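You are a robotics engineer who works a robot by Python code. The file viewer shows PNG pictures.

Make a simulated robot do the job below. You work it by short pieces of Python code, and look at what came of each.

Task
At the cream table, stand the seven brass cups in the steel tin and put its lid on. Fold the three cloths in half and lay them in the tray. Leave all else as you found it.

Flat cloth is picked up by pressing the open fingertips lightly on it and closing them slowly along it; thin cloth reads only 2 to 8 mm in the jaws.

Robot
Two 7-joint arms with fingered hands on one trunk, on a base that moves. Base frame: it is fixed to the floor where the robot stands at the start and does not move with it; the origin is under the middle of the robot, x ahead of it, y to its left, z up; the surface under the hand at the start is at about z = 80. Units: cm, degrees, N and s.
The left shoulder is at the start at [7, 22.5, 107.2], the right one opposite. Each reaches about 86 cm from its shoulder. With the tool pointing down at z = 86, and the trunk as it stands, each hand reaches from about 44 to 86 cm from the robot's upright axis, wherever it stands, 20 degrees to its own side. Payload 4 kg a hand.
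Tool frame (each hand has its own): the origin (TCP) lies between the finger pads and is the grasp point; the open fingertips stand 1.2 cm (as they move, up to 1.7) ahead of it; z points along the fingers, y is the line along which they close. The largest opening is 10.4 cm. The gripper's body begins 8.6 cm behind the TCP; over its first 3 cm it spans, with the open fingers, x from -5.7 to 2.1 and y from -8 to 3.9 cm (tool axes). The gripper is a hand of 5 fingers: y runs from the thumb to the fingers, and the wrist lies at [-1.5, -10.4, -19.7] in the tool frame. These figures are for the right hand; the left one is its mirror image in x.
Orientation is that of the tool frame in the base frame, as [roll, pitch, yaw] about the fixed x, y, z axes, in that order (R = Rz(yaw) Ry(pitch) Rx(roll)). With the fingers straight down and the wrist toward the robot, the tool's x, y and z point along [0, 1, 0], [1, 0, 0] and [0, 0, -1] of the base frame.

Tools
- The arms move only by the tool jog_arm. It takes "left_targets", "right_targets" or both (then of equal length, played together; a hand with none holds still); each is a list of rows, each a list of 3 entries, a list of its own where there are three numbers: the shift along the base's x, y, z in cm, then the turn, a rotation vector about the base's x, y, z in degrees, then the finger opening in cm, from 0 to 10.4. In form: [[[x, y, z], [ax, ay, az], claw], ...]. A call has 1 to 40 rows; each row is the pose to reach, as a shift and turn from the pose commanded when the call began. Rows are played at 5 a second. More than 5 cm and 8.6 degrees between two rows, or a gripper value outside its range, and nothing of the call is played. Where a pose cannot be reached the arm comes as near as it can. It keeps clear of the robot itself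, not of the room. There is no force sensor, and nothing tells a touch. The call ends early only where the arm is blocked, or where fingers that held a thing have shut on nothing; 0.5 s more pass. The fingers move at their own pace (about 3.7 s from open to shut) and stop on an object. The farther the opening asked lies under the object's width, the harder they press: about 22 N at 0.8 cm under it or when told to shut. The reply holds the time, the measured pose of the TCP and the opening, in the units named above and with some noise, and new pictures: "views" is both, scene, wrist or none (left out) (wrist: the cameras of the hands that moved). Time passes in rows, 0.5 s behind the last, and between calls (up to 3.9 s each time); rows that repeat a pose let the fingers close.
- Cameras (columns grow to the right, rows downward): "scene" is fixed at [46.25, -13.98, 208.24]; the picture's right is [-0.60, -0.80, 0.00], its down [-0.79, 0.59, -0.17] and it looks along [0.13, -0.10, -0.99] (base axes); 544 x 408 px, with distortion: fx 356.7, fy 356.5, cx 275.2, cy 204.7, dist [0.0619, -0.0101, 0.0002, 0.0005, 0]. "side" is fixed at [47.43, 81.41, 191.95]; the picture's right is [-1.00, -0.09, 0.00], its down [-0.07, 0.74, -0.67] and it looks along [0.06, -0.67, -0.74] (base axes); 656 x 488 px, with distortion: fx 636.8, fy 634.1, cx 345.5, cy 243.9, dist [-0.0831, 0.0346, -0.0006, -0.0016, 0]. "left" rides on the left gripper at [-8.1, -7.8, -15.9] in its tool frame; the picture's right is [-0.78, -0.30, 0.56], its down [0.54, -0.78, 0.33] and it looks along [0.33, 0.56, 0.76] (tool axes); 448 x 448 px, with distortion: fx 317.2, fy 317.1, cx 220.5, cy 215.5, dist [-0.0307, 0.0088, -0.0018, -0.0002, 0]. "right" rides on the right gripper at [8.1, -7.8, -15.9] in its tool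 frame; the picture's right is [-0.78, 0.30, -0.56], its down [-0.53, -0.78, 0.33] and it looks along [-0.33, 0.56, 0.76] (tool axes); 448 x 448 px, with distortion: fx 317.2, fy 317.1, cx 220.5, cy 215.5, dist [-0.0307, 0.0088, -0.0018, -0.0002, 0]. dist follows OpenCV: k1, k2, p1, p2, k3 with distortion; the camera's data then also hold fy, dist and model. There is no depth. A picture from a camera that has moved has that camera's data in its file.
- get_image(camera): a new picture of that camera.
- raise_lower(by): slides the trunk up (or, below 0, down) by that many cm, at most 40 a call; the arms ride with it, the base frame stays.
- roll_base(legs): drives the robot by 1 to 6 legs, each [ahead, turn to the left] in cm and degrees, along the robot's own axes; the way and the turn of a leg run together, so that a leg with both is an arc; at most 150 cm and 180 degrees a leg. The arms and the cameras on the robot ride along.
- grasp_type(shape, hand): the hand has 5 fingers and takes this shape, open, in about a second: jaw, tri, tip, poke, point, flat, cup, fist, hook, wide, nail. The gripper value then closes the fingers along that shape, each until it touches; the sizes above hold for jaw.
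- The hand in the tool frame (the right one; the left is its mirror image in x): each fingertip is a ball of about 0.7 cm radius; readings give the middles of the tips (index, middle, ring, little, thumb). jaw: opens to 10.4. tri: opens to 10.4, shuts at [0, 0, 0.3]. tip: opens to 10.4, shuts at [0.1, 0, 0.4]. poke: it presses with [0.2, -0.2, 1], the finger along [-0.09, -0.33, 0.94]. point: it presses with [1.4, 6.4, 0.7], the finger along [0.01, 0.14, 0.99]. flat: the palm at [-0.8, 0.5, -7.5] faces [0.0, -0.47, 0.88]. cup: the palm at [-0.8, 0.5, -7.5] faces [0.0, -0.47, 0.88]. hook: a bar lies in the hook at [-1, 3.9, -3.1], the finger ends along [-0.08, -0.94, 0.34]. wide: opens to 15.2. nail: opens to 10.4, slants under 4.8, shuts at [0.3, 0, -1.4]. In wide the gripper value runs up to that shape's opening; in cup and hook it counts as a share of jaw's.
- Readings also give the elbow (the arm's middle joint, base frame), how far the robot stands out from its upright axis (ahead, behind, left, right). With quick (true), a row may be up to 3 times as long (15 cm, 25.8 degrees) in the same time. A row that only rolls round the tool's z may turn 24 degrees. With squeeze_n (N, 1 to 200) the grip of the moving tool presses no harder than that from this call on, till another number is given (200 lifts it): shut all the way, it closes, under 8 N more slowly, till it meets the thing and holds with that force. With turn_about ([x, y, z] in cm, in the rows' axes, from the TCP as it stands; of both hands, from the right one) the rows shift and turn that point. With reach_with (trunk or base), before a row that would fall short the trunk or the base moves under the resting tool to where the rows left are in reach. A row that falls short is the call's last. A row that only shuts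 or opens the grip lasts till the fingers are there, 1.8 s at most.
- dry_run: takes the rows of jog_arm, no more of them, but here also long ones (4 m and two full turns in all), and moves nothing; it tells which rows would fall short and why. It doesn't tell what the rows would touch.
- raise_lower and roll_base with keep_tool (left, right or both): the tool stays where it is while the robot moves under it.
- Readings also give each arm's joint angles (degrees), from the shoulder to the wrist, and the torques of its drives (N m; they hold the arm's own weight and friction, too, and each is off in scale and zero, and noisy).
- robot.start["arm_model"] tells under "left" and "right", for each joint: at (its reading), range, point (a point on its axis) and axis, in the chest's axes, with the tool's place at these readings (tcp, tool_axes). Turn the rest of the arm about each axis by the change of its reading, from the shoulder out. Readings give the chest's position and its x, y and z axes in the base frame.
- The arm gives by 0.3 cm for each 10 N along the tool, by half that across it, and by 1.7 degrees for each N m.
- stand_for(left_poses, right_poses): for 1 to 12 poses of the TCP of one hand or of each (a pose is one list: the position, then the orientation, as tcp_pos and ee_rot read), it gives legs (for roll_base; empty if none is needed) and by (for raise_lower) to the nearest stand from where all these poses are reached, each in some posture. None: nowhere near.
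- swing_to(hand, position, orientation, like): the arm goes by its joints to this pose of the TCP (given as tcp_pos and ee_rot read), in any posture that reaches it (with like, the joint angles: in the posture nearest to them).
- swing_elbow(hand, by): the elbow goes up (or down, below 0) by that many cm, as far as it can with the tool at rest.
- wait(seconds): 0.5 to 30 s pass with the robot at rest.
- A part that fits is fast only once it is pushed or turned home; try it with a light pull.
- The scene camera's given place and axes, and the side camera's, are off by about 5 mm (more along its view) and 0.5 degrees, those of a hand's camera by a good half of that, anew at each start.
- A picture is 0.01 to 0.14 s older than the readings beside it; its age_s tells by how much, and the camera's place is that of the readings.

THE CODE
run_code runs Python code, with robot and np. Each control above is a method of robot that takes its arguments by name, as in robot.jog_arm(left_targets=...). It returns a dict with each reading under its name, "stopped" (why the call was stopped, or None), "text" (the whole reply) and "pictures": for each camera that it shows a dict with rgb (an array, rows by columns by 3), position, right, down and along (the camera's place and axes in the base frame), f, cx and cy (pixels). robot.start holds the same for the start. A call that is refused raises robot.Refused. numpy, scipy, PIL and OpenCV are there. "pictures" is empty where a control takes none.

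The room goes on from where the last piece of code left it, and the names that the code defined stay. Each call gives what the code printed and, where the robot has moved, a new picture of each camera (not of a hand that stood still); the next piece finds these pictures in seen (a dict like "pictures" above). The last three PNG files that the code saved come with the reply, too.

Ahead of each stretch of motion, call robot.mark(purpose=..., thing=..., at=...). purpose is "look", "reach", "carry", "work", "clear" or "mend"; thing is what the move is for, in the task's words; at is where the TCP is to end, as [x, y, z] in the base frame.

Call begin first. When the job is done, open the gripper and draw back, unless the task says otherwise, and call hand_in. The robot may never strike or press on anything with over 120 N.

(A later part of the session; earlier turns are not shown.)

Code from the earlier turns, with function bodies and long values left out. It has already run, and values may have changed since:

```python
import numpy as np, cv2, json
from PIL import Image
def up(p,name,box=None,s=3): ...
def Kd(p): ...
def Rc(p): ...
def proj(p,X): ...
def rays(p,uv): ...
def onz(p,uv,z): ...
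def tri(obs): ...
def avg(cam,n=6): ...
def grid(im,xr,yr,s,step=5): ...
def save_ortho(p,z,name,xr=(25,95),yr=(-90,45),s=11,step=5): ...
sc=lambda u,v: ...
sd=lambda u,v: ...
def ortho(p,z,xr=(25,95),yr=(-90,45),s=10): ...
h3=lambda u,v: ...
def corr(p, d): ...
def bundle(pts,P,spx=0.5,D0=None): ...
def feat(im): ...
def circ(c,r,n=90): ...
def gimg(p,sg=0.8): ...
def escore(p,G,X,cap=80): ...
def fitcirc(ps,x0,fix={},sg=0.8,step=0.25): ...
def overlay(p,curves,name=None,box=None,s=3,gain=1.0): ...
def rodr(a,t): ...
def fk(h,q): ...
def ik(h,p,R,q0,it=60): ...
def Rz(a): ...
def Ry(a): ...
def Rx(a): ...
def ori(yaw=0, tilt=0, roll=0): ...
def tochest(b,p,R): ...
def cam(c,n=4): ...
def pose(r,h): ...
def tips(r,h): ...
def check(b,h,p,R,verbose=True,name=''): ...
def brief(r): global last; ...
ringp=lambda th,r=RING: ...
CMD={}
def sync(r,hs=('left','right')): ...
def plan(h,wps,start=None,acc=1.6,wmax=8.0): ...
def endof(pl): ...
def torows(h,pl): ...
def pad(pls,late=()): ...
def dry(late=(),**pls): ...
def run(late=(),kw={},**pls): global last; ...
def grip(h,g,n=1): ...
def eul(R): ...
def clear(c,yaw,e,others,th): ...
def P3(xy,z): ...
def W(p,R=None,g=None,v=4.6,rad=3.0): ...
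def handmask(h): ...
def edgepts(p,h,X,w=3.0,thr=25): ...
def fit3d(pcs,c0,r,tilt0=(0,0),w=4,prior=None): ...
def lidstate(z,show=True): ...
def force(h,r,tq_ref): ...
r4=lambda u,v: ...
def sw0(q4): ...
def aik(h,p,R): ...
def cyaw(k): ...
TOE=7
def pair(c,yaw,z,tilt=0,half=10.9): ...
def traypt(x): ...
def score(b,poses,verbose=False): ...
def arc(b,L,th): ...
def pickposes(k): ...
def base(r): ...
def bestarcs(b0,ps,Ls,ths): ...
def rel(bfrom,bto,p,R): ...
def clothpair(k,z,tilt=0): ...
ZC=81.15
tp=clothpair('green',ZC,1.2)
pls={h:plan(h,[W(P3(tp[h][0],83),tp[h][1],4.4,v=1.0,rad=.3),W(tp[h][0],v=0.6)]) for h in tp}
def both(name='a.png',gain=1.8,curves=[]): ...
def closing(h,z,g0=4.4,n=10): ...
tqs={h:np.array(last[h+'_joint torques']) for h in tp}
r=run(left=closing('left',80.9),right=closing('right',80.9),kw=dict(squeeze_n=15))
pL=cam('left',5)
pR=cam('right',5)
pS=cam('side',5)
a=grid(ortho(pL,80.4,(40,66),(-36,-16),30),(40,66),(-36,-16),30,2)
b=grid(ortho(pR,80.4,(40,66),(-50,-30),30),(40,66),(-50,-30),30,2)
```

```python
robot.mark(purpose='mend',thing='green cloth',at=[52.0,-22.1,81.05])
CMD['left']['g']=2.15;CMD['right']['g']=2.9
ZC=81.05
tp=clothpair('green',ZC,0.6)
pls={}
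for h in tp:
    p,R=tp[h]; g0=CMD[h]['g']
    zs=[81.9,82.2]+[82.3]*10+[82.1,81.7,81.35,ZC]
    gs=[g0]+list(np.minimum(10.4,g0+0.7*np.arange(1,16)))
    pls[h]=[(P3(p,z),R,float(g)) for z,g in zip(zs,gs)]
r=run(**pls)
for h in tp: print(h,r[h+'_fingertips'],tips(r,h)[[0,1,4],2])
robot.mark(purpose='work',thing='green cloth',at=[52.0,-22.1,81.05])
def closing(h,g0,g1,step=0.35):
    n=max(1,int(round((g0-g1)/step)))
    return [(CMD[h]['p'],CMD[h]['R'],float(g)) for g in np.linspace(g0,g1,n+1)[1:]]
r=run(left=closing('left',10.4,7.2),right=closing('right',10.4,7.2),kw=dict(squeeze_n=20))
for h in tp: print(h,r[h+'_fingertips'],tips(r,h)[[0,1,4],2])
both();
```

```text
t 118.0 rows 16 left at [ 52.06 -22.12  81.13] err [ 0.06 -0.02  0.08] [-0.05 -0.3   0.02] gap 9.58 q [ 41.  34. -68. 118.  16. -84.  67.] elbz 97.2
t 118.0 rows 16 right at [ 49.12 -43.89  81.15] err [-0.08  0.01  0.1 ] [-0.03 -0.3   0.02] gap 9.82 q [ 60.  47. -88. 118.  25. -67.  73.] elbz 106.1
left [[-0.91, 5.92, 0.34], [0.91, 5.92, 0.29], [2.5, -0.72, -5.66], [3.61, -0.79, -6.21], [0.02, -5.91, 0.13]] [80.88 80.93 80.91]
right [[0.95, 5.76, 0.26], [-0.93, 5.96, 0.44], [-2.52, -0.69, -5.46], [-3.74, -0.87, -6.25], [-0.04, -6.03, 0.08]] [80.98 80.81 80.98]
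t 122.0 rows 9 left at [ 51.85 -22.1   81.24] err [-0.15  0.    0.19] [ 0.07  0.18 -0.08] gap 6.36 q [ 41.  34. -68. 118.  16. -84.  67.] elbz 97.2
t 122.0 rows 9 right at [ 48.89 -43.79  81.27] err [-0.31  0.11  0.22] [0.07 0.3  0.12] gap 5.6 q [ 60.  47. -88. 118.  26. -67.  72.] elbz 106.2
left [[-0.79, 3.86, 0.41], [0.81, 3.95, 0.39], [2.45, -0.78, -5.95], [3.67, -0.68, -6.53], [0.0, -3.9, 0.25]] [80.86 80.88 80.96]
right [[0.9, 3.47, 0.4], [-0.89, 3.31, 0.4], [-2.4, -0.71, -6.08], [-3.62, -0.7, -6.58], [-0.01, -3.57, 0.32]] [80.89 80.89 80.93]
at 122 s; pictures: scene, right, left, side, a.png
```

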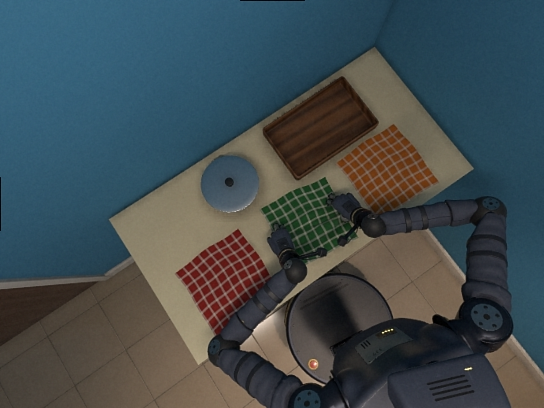

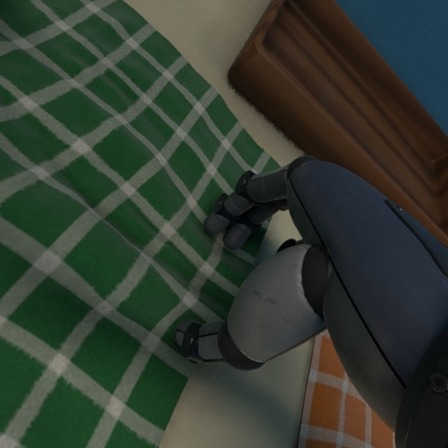

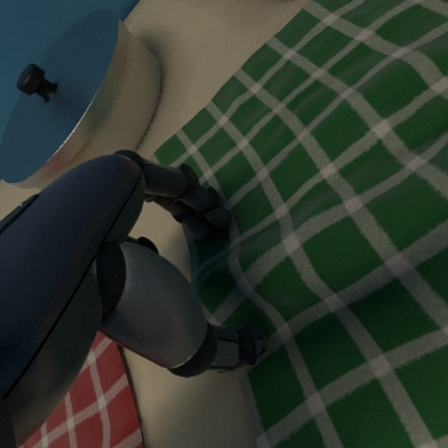

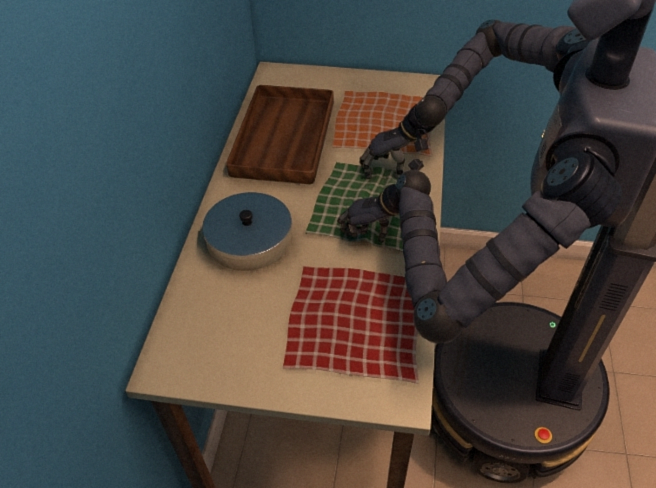

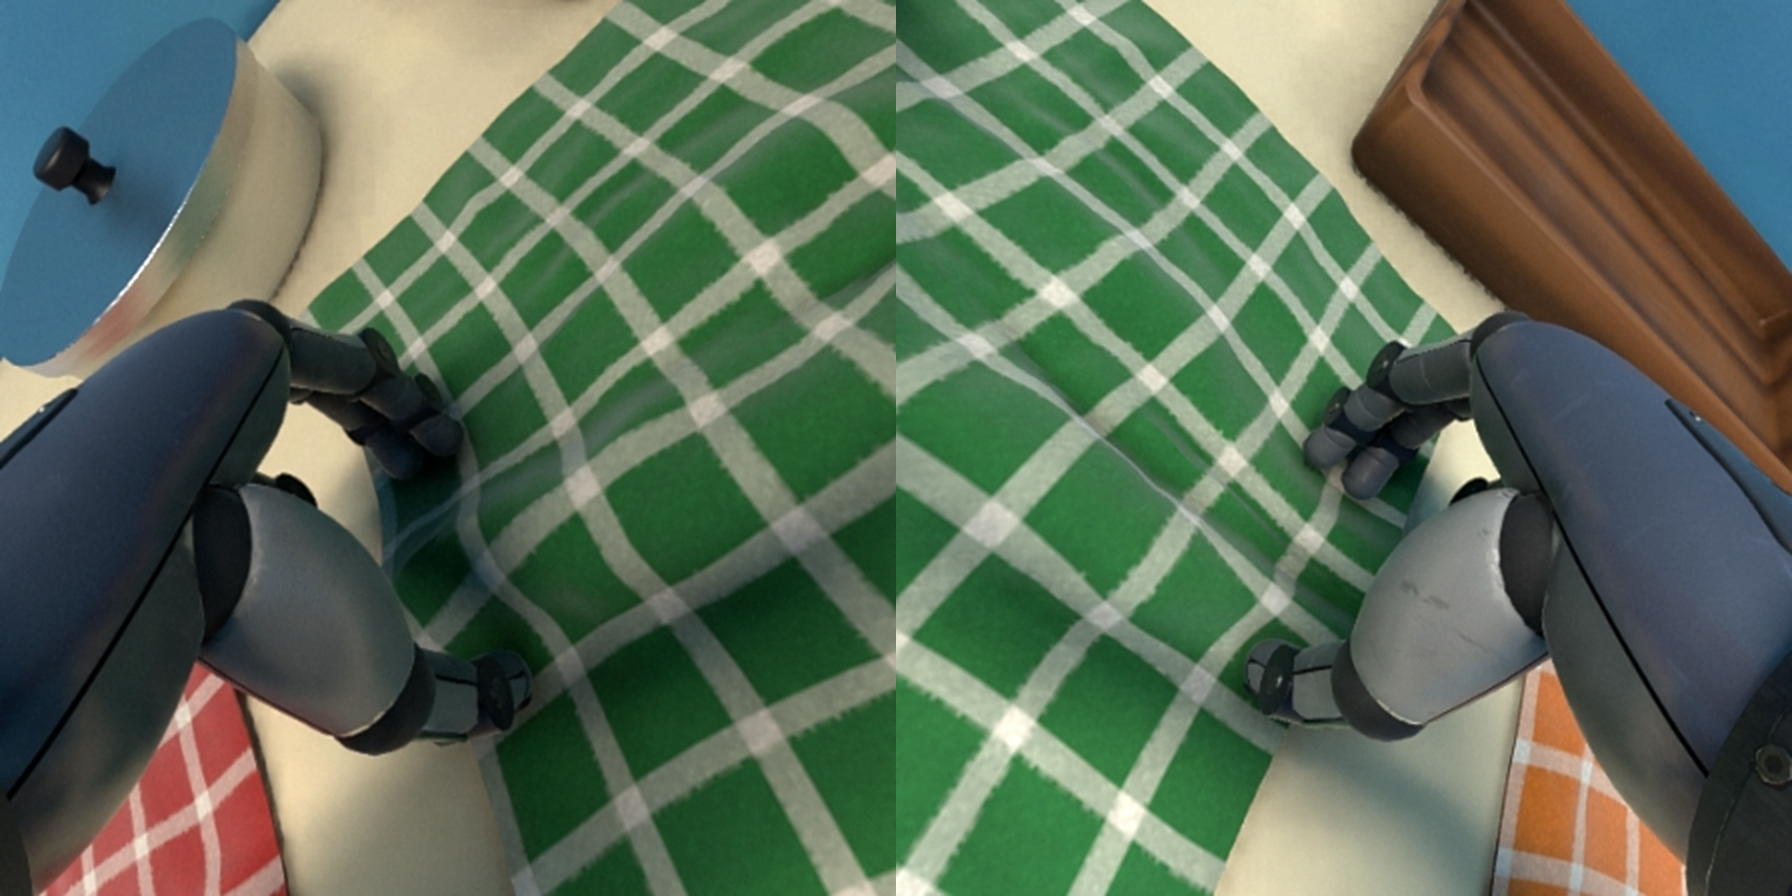

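```python
def orthos(name,xr,yl,yr_,z=80.4,s=24,gain=1.7):
    pL=cam('left',3);pR=cam('right',3)
    a=grid((ortho(pL,z,xr,yl,s)*gain).clip(0,255).astype(np.uint8),xr,yl,s,2);b=grid((ortho(pR,z,xr,yr_,s)*gain).clip(0,255).astype(np.uint8),xr,yr_,s,2)
    Image.fromarray(np.hstack([a,b])).save(name)
orthos('a.png',(36,70),(-42,-14),(-52,-24))
save_ortho(cam('scene',6),80.4,'b.png',(30,70),(-54,-12),22,2)
overlay(cam('side',5),[],'c.png',(290,130,450,270),7,1.8);
```

```text
at 122 s; pictures: a.png, b.png, c.png
```

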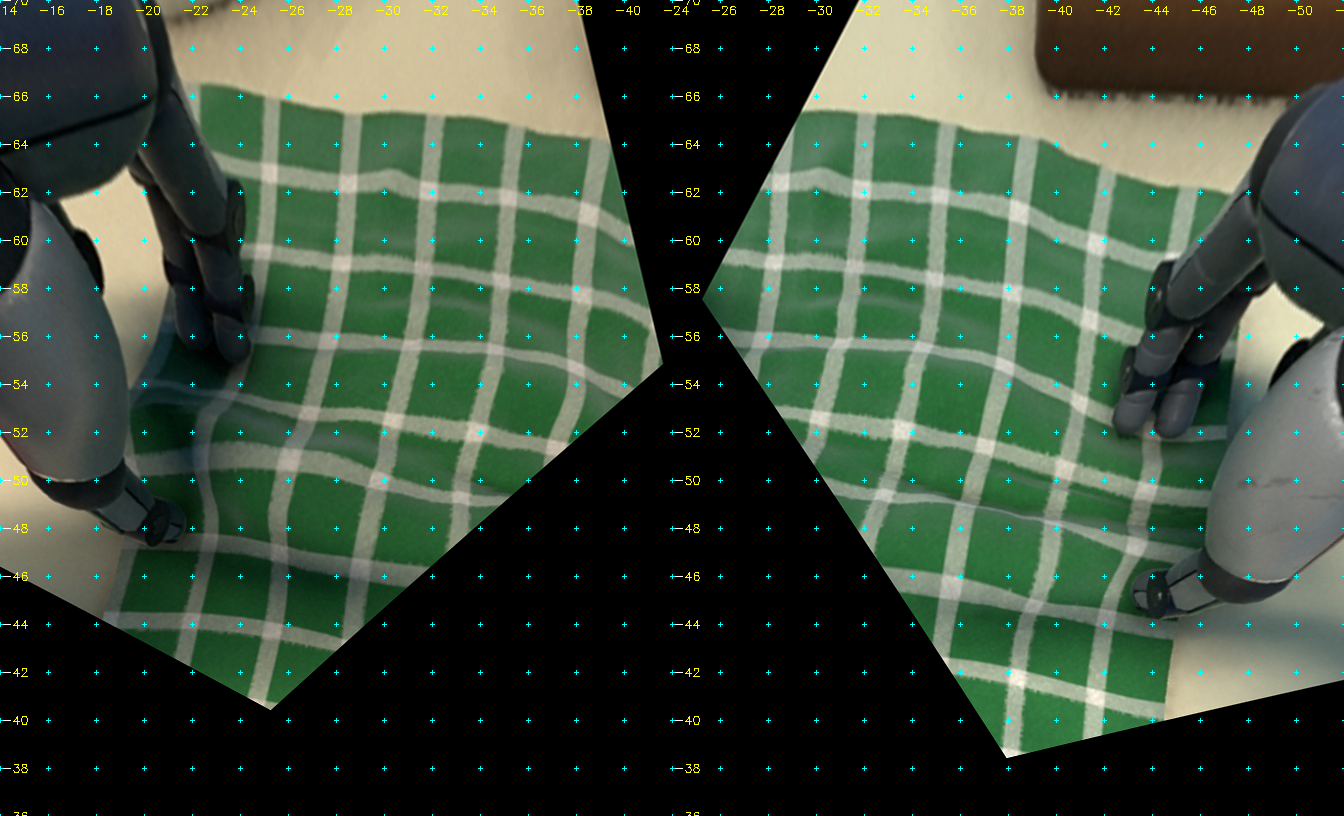

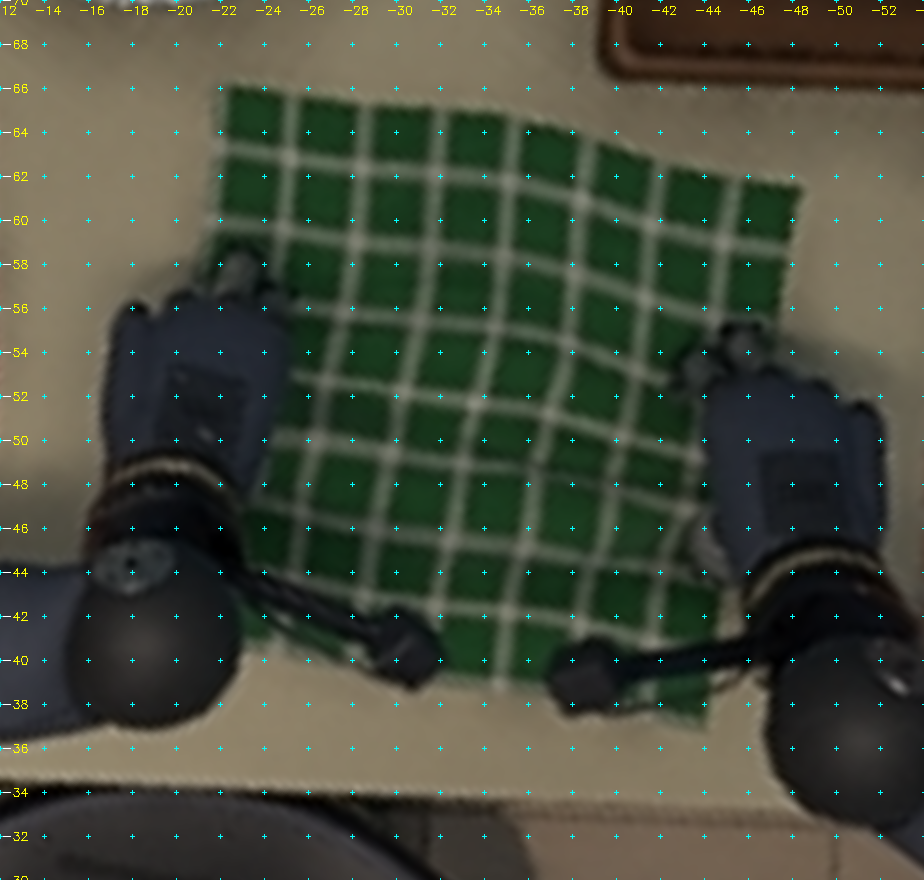

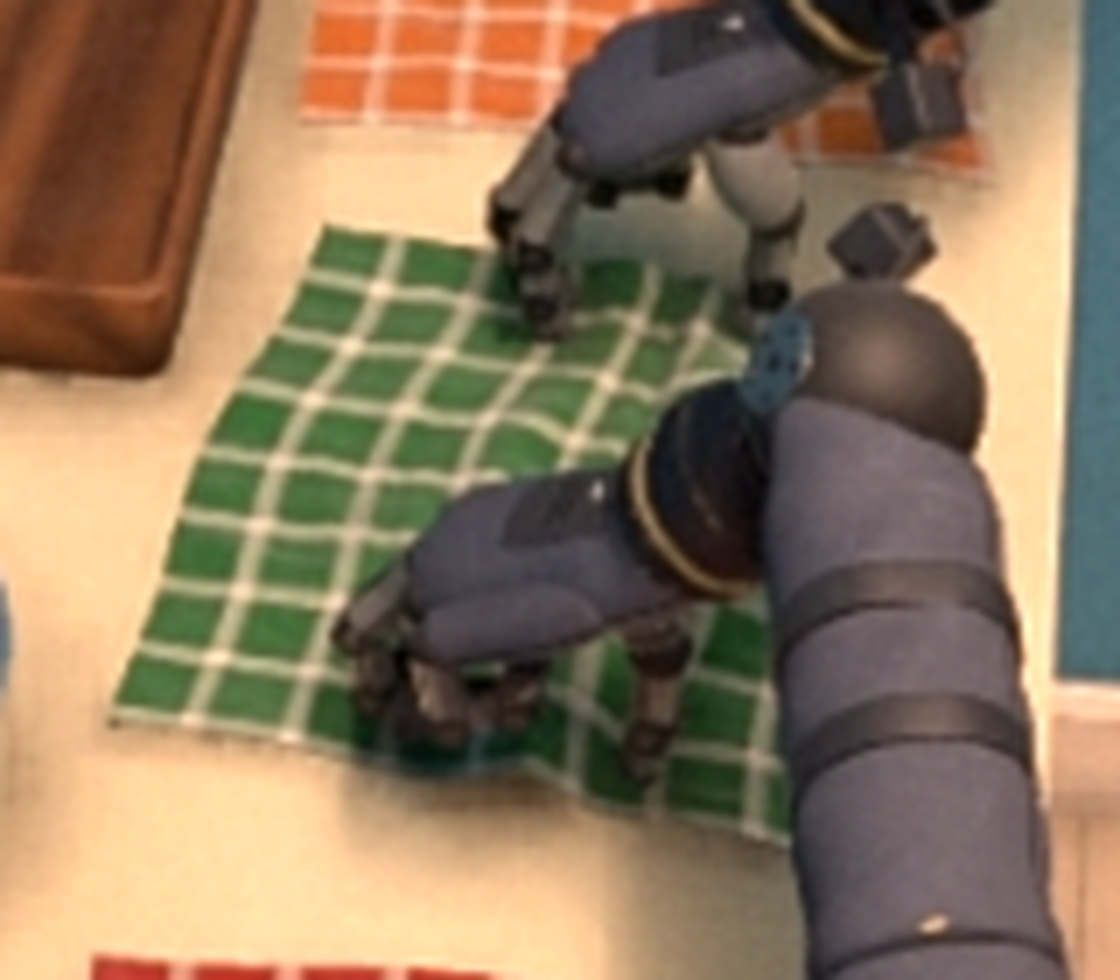

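```python
robot.mark(purpose='mend',thing='green cloth',at=[53.2,-22.4,81.0])
yawL=cyaw('green')-TOE
th=tips(last,'left')[4].copy(); th[2]=80.8
pl=[]
for tl,g in [(3,6.4),(5.5,6.9),(6,7.5),(6,8.1),(6,8.7),(6,9.2),(5,9.2),(2.5,9.2),(0,9.2)]:
    R=ori(yawL,tl); p=th-R@np.array([0,-(g/2+0.7),0.27]); pl.append((p,R,g))
pl[-1]=(pl[-1][0]-[0,0,0.08],pl[-1][1],9.2)
print(pl[0][0],pl[-1][0])
r=run(left=pl)
print(tips(r,'left')[[0,1,4]],tips(r,'right')[[0,1,4]],r['right_finger_gap'])
orthos('a.png',(36,70),(-42,-14),(-52,-24))
```

```text
[ 51.83 -22.09  81.27] [ 53.21 -22.44  80.99]
t 124.4 rows 9 left at [ 53.19 -22.46  81.2 ] err [-0.02 -0.02  0.21] [-0.27 -0.24 -0.08] gap 9.32 q [ 41.  34. -67. 115.  17. -83.  66.] elbz 97.2
[[ 58.12 -24.68  80.81]
 [ 58.48 -22.84  80.92]
 [ 47.76 -21.01  80.88]] [[ 52.5  -42.91  80.88]
 [ 52.29 -44.76  80.86]
 [ 45.25 -43.78  80.92]] 5.58
at 124 s; pictures: scene, left, side, a.png
```

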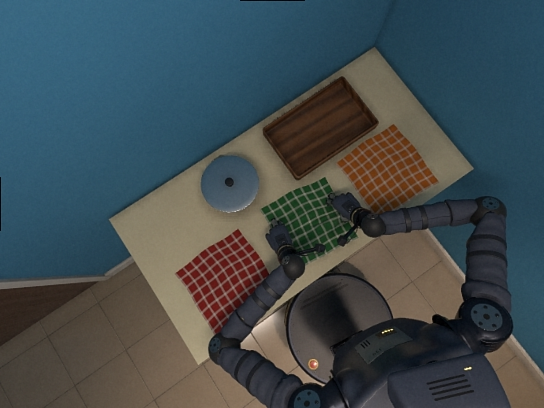

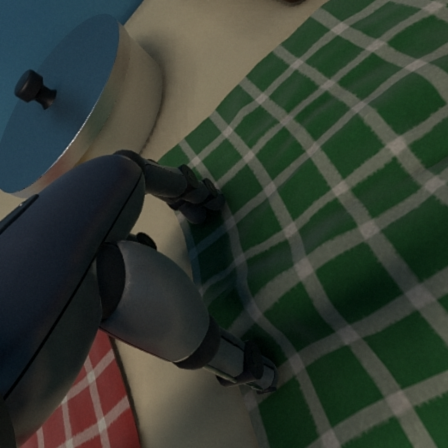

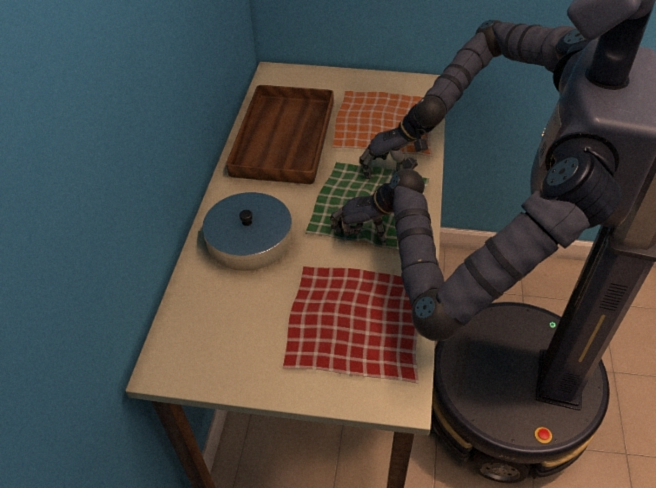

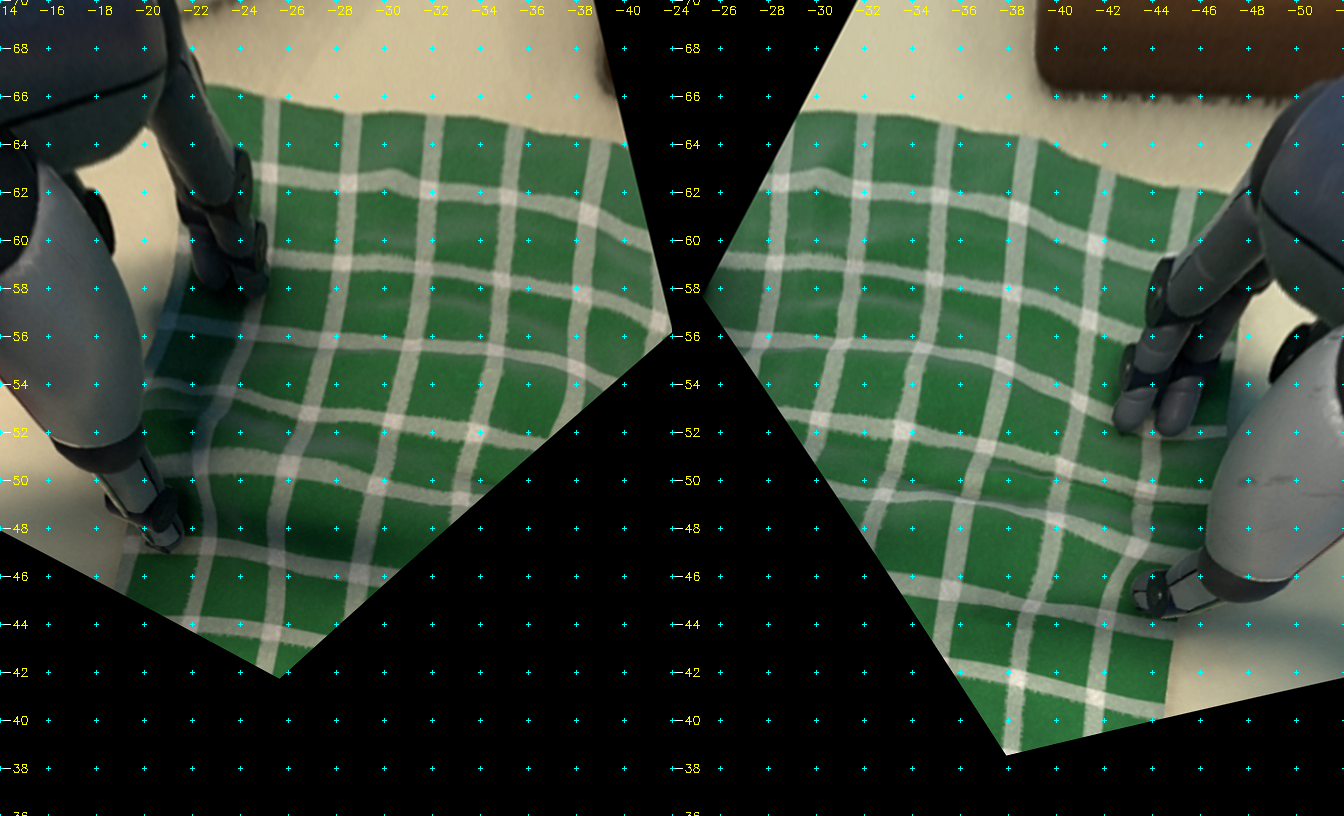

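```python
robot.mark(purpose='work',thing='green cloth',at=[53.2,-22.4,81.0])
CMD['right']['g']=5.6
try:
    r=run(left=closing('left',9.2,0,0.4),right=closing('right',5.6,0,0.4),late=('right',),kw=dict(squeeze_n=20))
except RuntimeError: r=last
for h in tp: print(h,r[h+'_fingertips'],tips(r,h)[[0,1,4],2])
both();
overlay(cam('side',5),[],'c.png',(290,130,450,270),7,1.8);
```

```text
t 133.2 rows 23 left at [ 53.4  -22.49  81.25] err [ 0.19 -0.05  0.26] [-0.51 -0.39  0.02] gap 2.07 q [ 41.  34. -67. 115.  17. -83.  66.] elbz 97.2
t 133.2 rows 23 right at [ 49.2  -43.83  81.34] err [0.   0.07 0.29] [0.07 0.1  0.02] gap 4.47 q [ 60.  47. -88. 118.  26. -67.  73.] elbz 106.2
STOPPED stopped in row 12 (right hand): the held thing left the tool; the commanded pose is now the measured one
time: 133.2
left_tcp_pos: [53.4, -22.49, 81.25]
left_ee_rot: [179.5, 0.4, 75.7]
left_finger_gap: 2.07
left_shape: tri
left_fingertips: [[-0.89, 1.53, 0.41], [0.93, 1.73, 0.22], [2.51, -0.62, -6.22], [3.75, -0.64, -6.68], [-0.12, -1.63, 0.19]]
left_joint angles: [41.3, 33.5, -66.7, 115.1, 17.3, -82.9, 65.6]
left_joint torques: [8.82, 2.24, 4.99, 3.31, -0.35, -0.19, -0.22]
left_elbow: [36.8, 11.8, 97.2]
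right_tcp_pos: [49.2, -43.83, 81.34]
right_ee_rot: [179.5, 0.0, 89.7]
right_finger_gap: 4.47
right_shape: tri
right_fingertips: [[0.91, 2.89, 0.44], [-0.84, 2.93, 0.4], [-2.47, -0.7, -5.59], [-3.75, -0.79, -6.18], [-0.03, -3.17, 0.31]]
right_joint angles: [59.9, 47.1, -88.2, 118.3, 26.3, -67.3, 72.6]
right_joint torques: [13.21, 1.09, 5.63, 2.9, -0.67, 0.33, 0.09]
right_elbow: [22.8, -71.6, 106.2]
left joints allow a turn about the tool's z of: [230.0, -100.0]
right joints allow a turn about the tool's z of: [110.0, -220.0]
trunk travel left (down, up): [-67.6, 26.4]
robot x, y, heading: [3.54, -22.05, -10.4]
stands out: [55.0, 27.0, 46.0, 52.0]
chest position: [3.73, -21.99, 118.11]
chest axes: [[0.9837, -0.1801, -0.0001], [0.1801, 0.9837, 0.0], [0.0002, 0.0, 1.0]]
stopped in row 12 (right hand): the held thing left the tool; the commanded pose is now the measured one
left [[-0.89, 1.53, 0.41], [0.93, 1.73, 0.22], [2.51, -0.62, -6.22], [3.75, -0.64, -6.68], [-0.12, -1.63, 0.19]] [80.86 81.04 81.05]
right [[0.91, 2.89, 0.44], [-0.84, 2.93, 0.4], [-2.47, -0.7, -5.59], [-3.75, -0.79, -6.18], [-0.03, -3.17, 0.31]] [80.93 80.97 81.  ]
at 133 s; pictures: scene, right, left, side, a.png, c.png
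```

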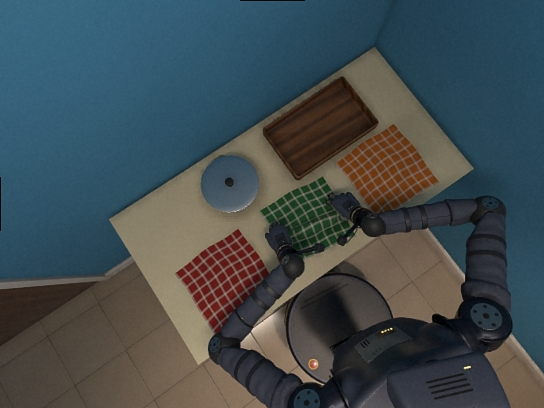

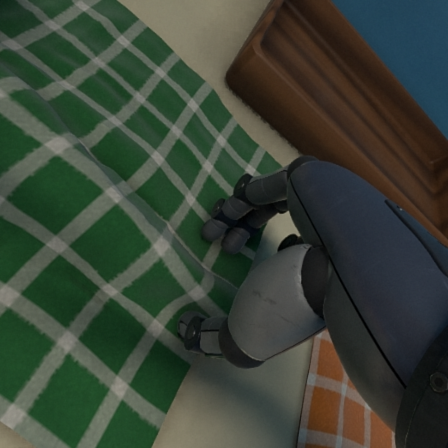

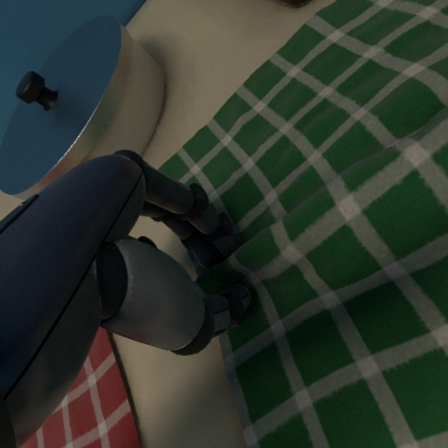

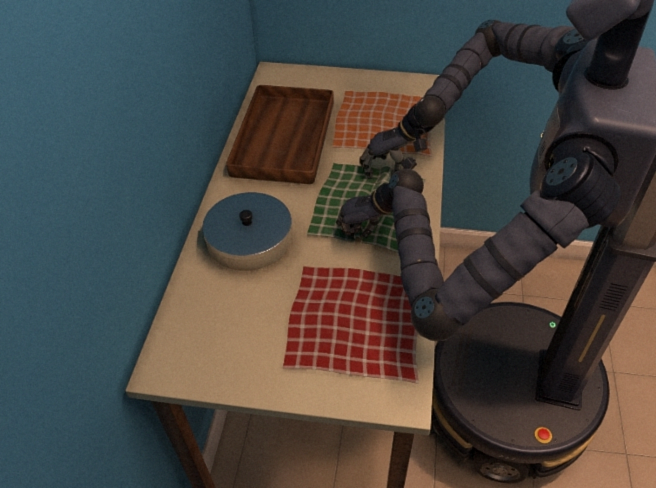

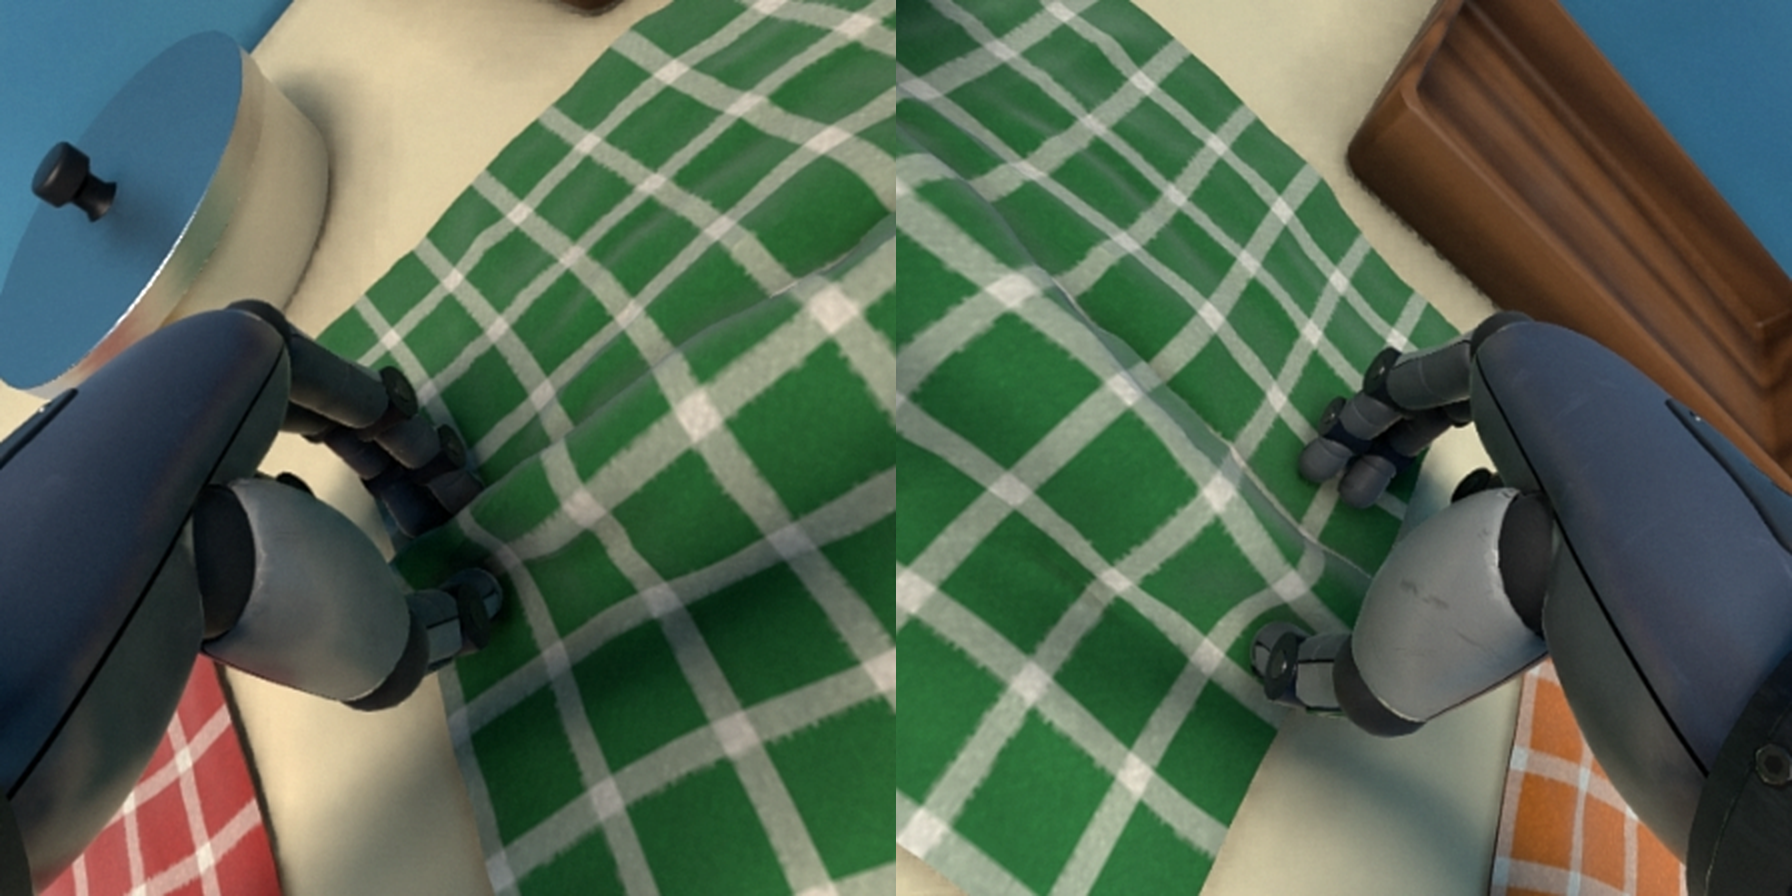

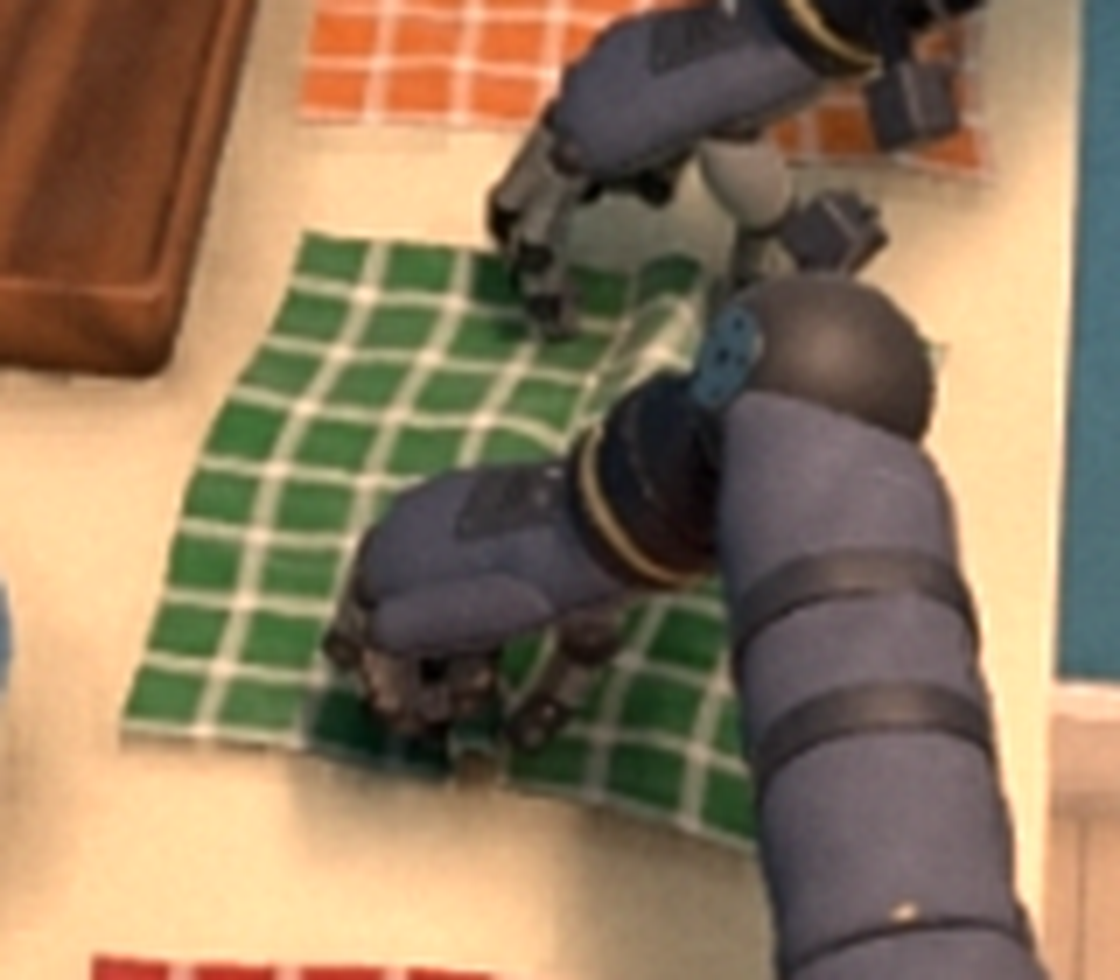

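```python
robot.mark(purpose='mend',thing='green cloth',at=[53.2,-22.4,81.2])
YAW={'left':cyaw('green')-TOE,'right':cyaw('green')+TOE}
def onthumb(h,th,tl,g):
    R=ori(YAW[h],tl); return (th-R@np.array([0,-(g/2+0.7),0.3]),R,float(g))
TH={};pls={}
for h,g0,g1 in [('left',2.07,7.4),('right',4.47,8.2)]:
    CMD[h]['g']=g0
    TH[h]=tips(last,h)[4].copy(); TH[h][2]=80.9
    gs=np.r_[g0,np.linspace(g0,g1,11)[1:],g1,g1,g1]; tls=[5,9,9,9,8,8,7,7,6,6,6,4,2,0.6]
    pls[h]=[onthumb(h,TH[h],a,g) for a,g in zip(tls,gs)]
r=run(**pls)
for h in YAW: print(h,tips(r,h)[[0,1,4]])
orthos('a.png',(36,70),(-42,-14),(-52,-24))
```

```text
t 136.7 rows 14 left at [ 55.88 -23.31  81.28] err [-0.17 -0.02  0.03] [ 0.15  0.17 -0.08] gap 6.7 q [ 43.  31. -66. 110.  19. -81.  63.] elbz 97.4
t 136.7 rows 14 right at [ 50.74 -43.83  81.27] err [-0.09  0.04  0.02] [0.   0.   0.02] gap 8.09 q [ 60.  46. -87. 115.  28. -66.  71.] elbz 106.0
left [[ 59.44 -25.15  80.88]
 [ 59.74 -23.36  81.05]
 [ 51.81 -22.28  80.95]]
right [[ 55.19 -43.    80.93]
 [ 55.34 -44.65  80.91]
 [ 46.03 -43.78  80.82]]
at 137 s; pictures: scene, right, left, side, a.png
```

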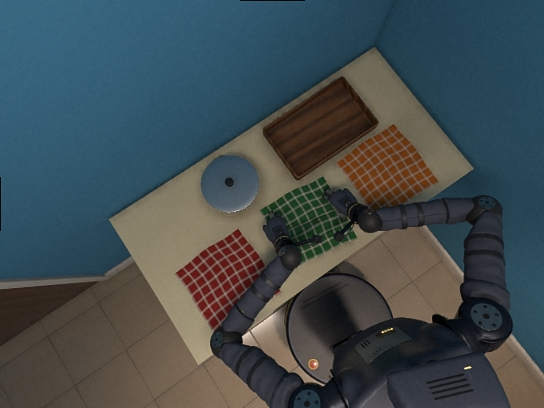

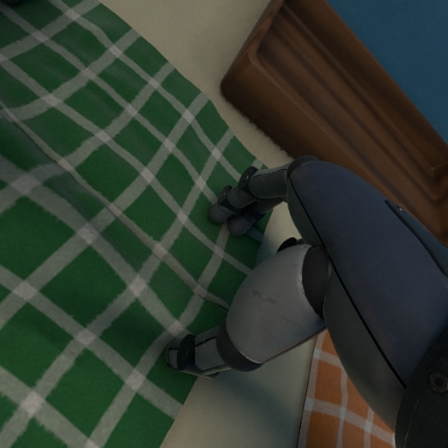

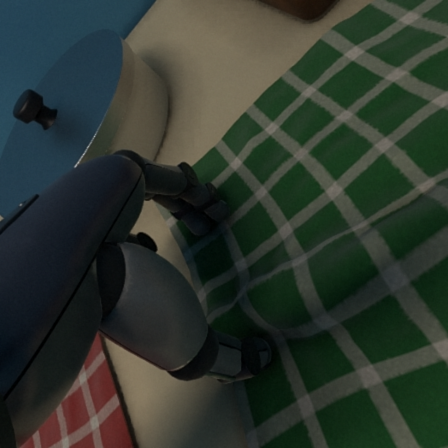

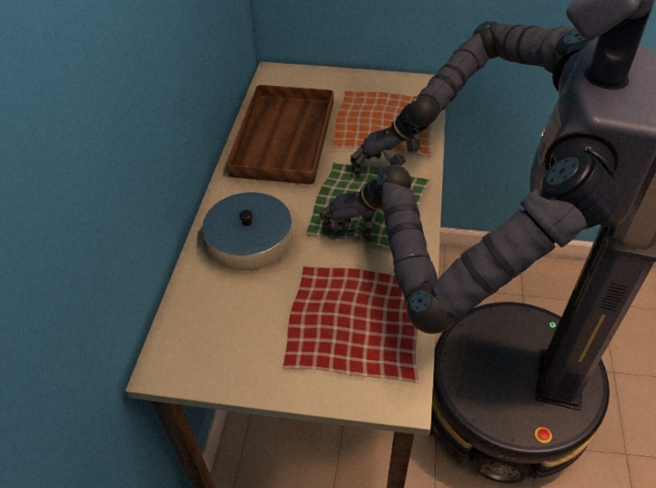

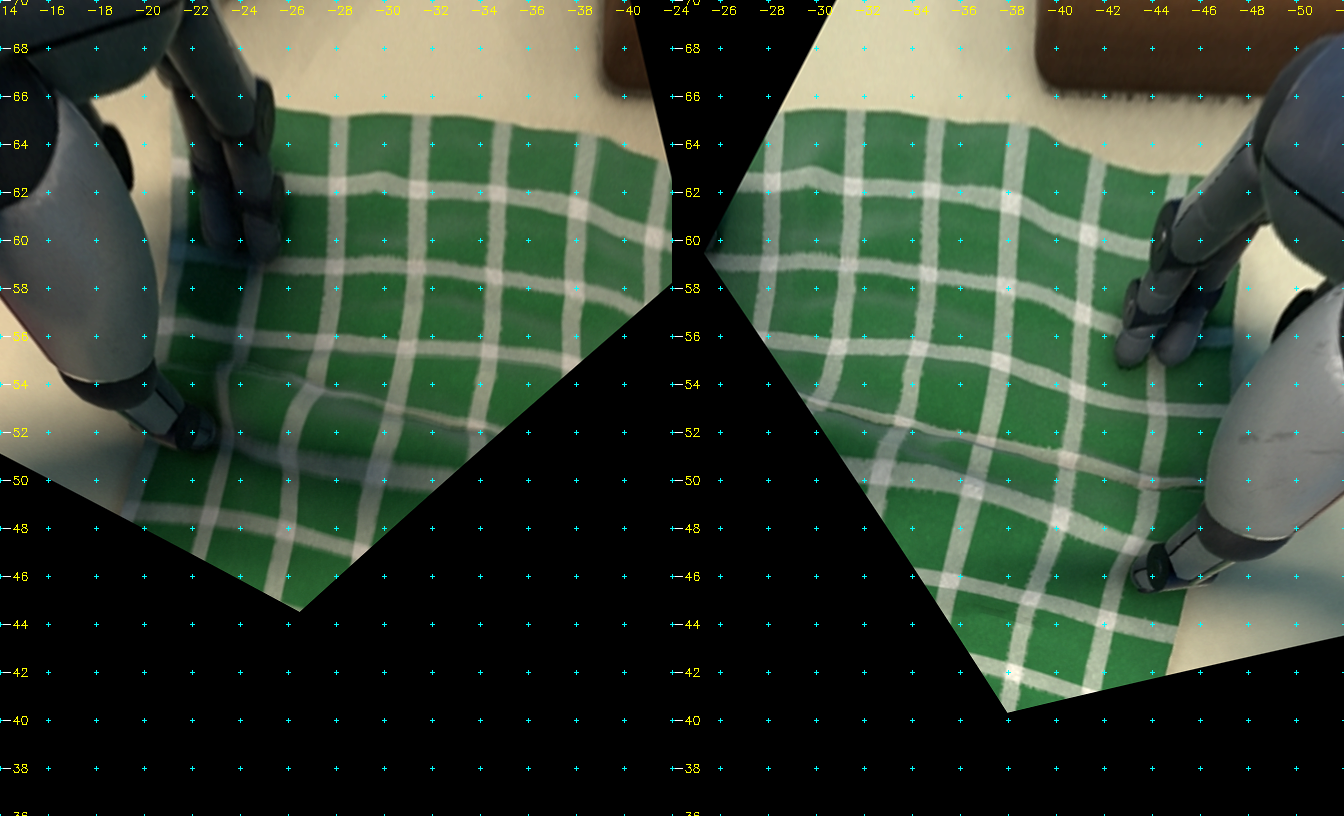

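```python
robot.mark(purpose='work',thing='green cloth',at=[54.3,-22.9,81.2])
pls={}
for h,g0,g1 in [('left',6.9,3.6),('right',8.1,4.8)]:
    TH[h]=tips(last,h)[4].copy(); TH[h][2]=80.88
    pls[h]=[onthumb(h,TH[h],0.4,g) for g in np.linspace(g0,g1,12)]
try: r=run(**pls)
except RuntimeError: r=last
for h in YAW: print(h,tips(r,h)[[0,1,4]])
orthos('a.png',(36,70),(-42,-14),(-52,-24))
```

```text
t 140.2 rows 12 left at [ 54.12 -22.9   81.21] err [-0.11 -0.01  0.01] [ 0.19 -0.05  0.02] gap 3.29 q [ 42.  32. -67. 113.  18. -83.  65.] elbz 97.4
t 140.2 rows 12 right at [ 49.13 -43.82  81.27] err [-0.   -0.03  0.07] [-0.1  -0.1   0.02] gap 4.9 q [ 60.  47. -88. 118.  26. -67.  73.] elbz 106.2
left [[ 56.05 -24.29  80.91]
 [ 56.71 -22.64  80.96]
 [ 51.88 -22.36  80.98]]
right [[ 52.3  -42.94  80.83]
 [ 52.28 -44.74  80.93]
 [ 45.78 -43.76  80.97]]
at 140 s; pictures: scene, right, left, side, a.png
```

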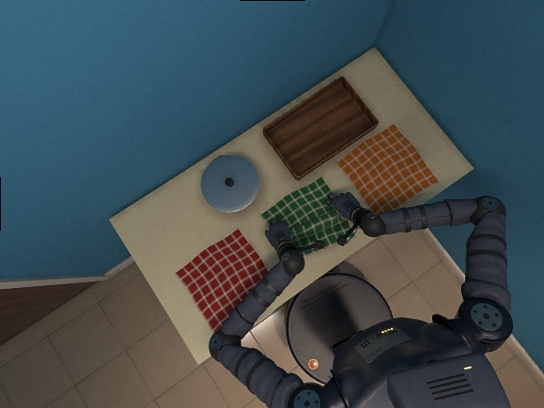

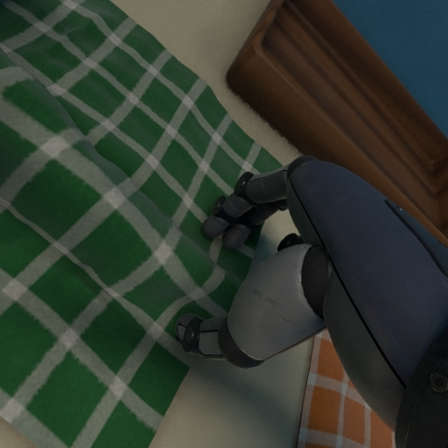

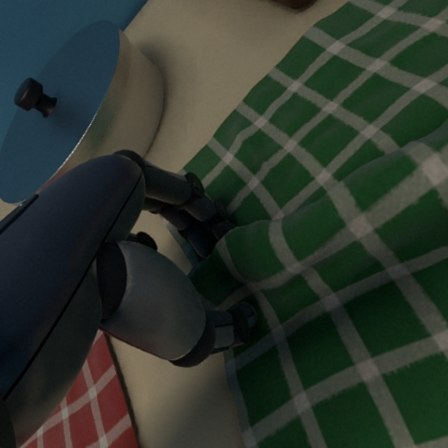

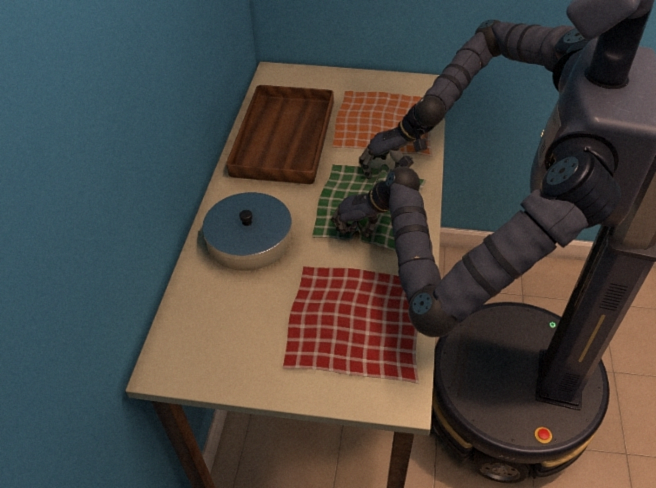

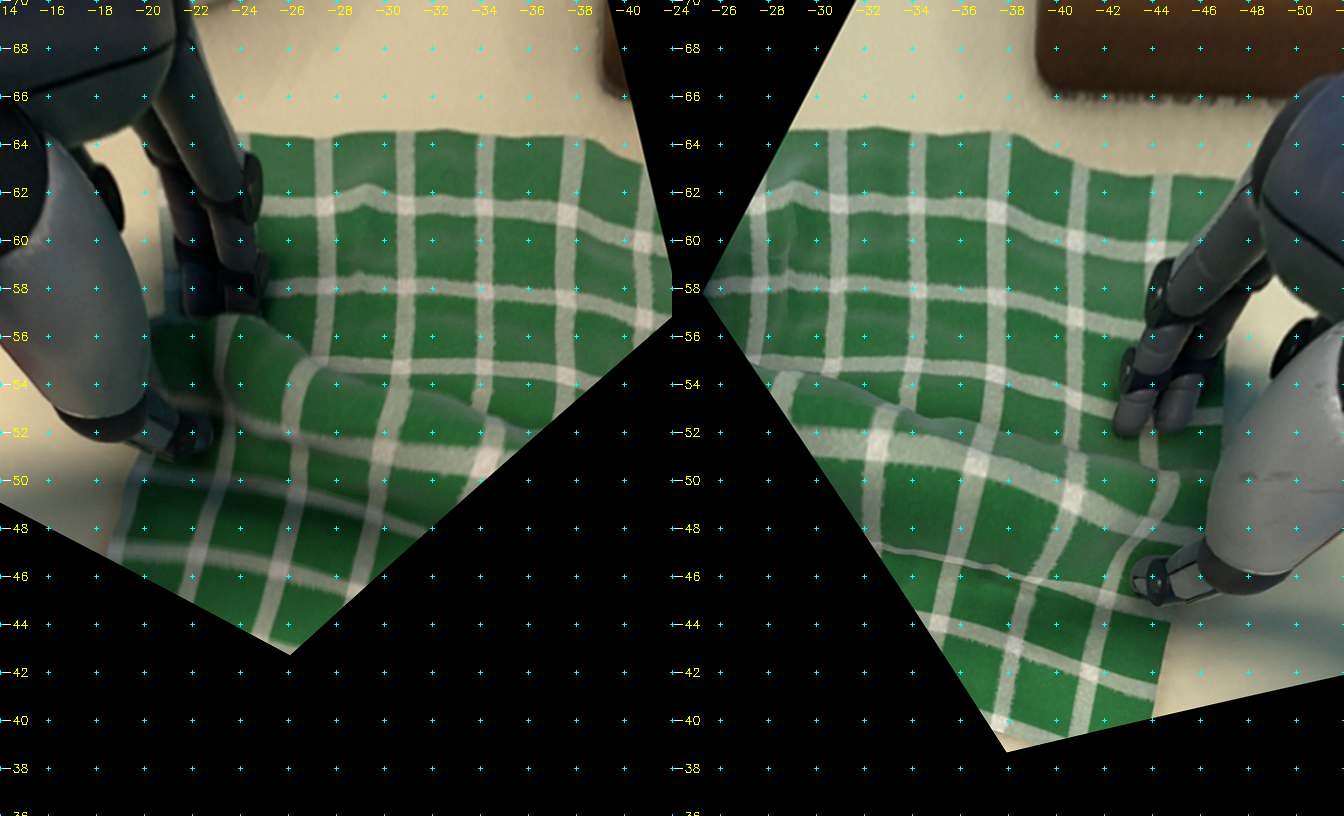

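```python
pls={}
cL=pose(last,'left')[0]; cR=pose(last,'right')[0]
gs=np.r_[np.linspace(4.5,0,16)]
pls['right']=[(np.array([cR[0]-0.3*min(1,(i+1)/12),cR[1],81.5+0.02*(i%2)]),ori(YAW['right'],-2.5),float(g)) for i,g in enumerate(gs)]
gs=np.r_[[3.3]*4,np.linspace(3.3,0,12)]
pls['left']=[(np.array([cL[0]-0.4*min(1,max(0,i-3)/12),cL[1]+0.1*min(1,max(0,i-3)/12),81.25+0.02*(i%2)]),ori(YAW['left'],0),float(g)) for i,g in enumerate(gs)]
try: r=run(**pls,kw=dict(squeeze_n=15))
except RuntimeError: r=last
for h in YAW: print(h,tips(r,h)[[0,1,4]],r[h+'_fingertips'])
both(); orthos('b.png',(36,70),(-42,-14),(-52,-24))
overlay(cam('side',5),[],'c.png',(290,130,450,270),7,1.8);
```

```text
t 146.6 rows 16 right at [ 48.84 -43.83  81.43] err [ 0.01 -0.01 -0.09] [-0.1  -0.2   0.02] gap 0.45 q [ 61.  47. -88. 118.  30. -68.  71.] elbz 106.6
t 146.6 rows 16 left at [ 53.79 -22.9   81.28] err [ 0.07 -0.1   0.01] [-0.07  0.12  0.02] gap 0.64 q [ 42.  32. -67. 114.  18. -83.  65.] elbz 97.4
left [[ 54.44 -23.96  81.04]
 [ 54.88 -22.26  81.02]
 [ 53.36 -22.87  81.16]] [[-0.87, 0.89, 0.24], [0.89, 0.9, 0.26], [2.44, -0.52, -6.45], [3.78, -0.52, -6.95], [-0.08, -0.42, 0.12]]
right [[ 49.64 -43.07  80.92]
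 [ 49.6  -44.76  81.1 ]
 [ 48.32 -43.71  81.2 ]] [[0.77, 0.82, 0.48], [-0.93, 0.78, 0.3], [-2.45, -0.48, -6.56], [-3.71, -0.65, -7.0], [0.12, -0.51, 0.25]]
at 147 s; pictures: scene, right, left, side, a.png, b.png, c.png
```

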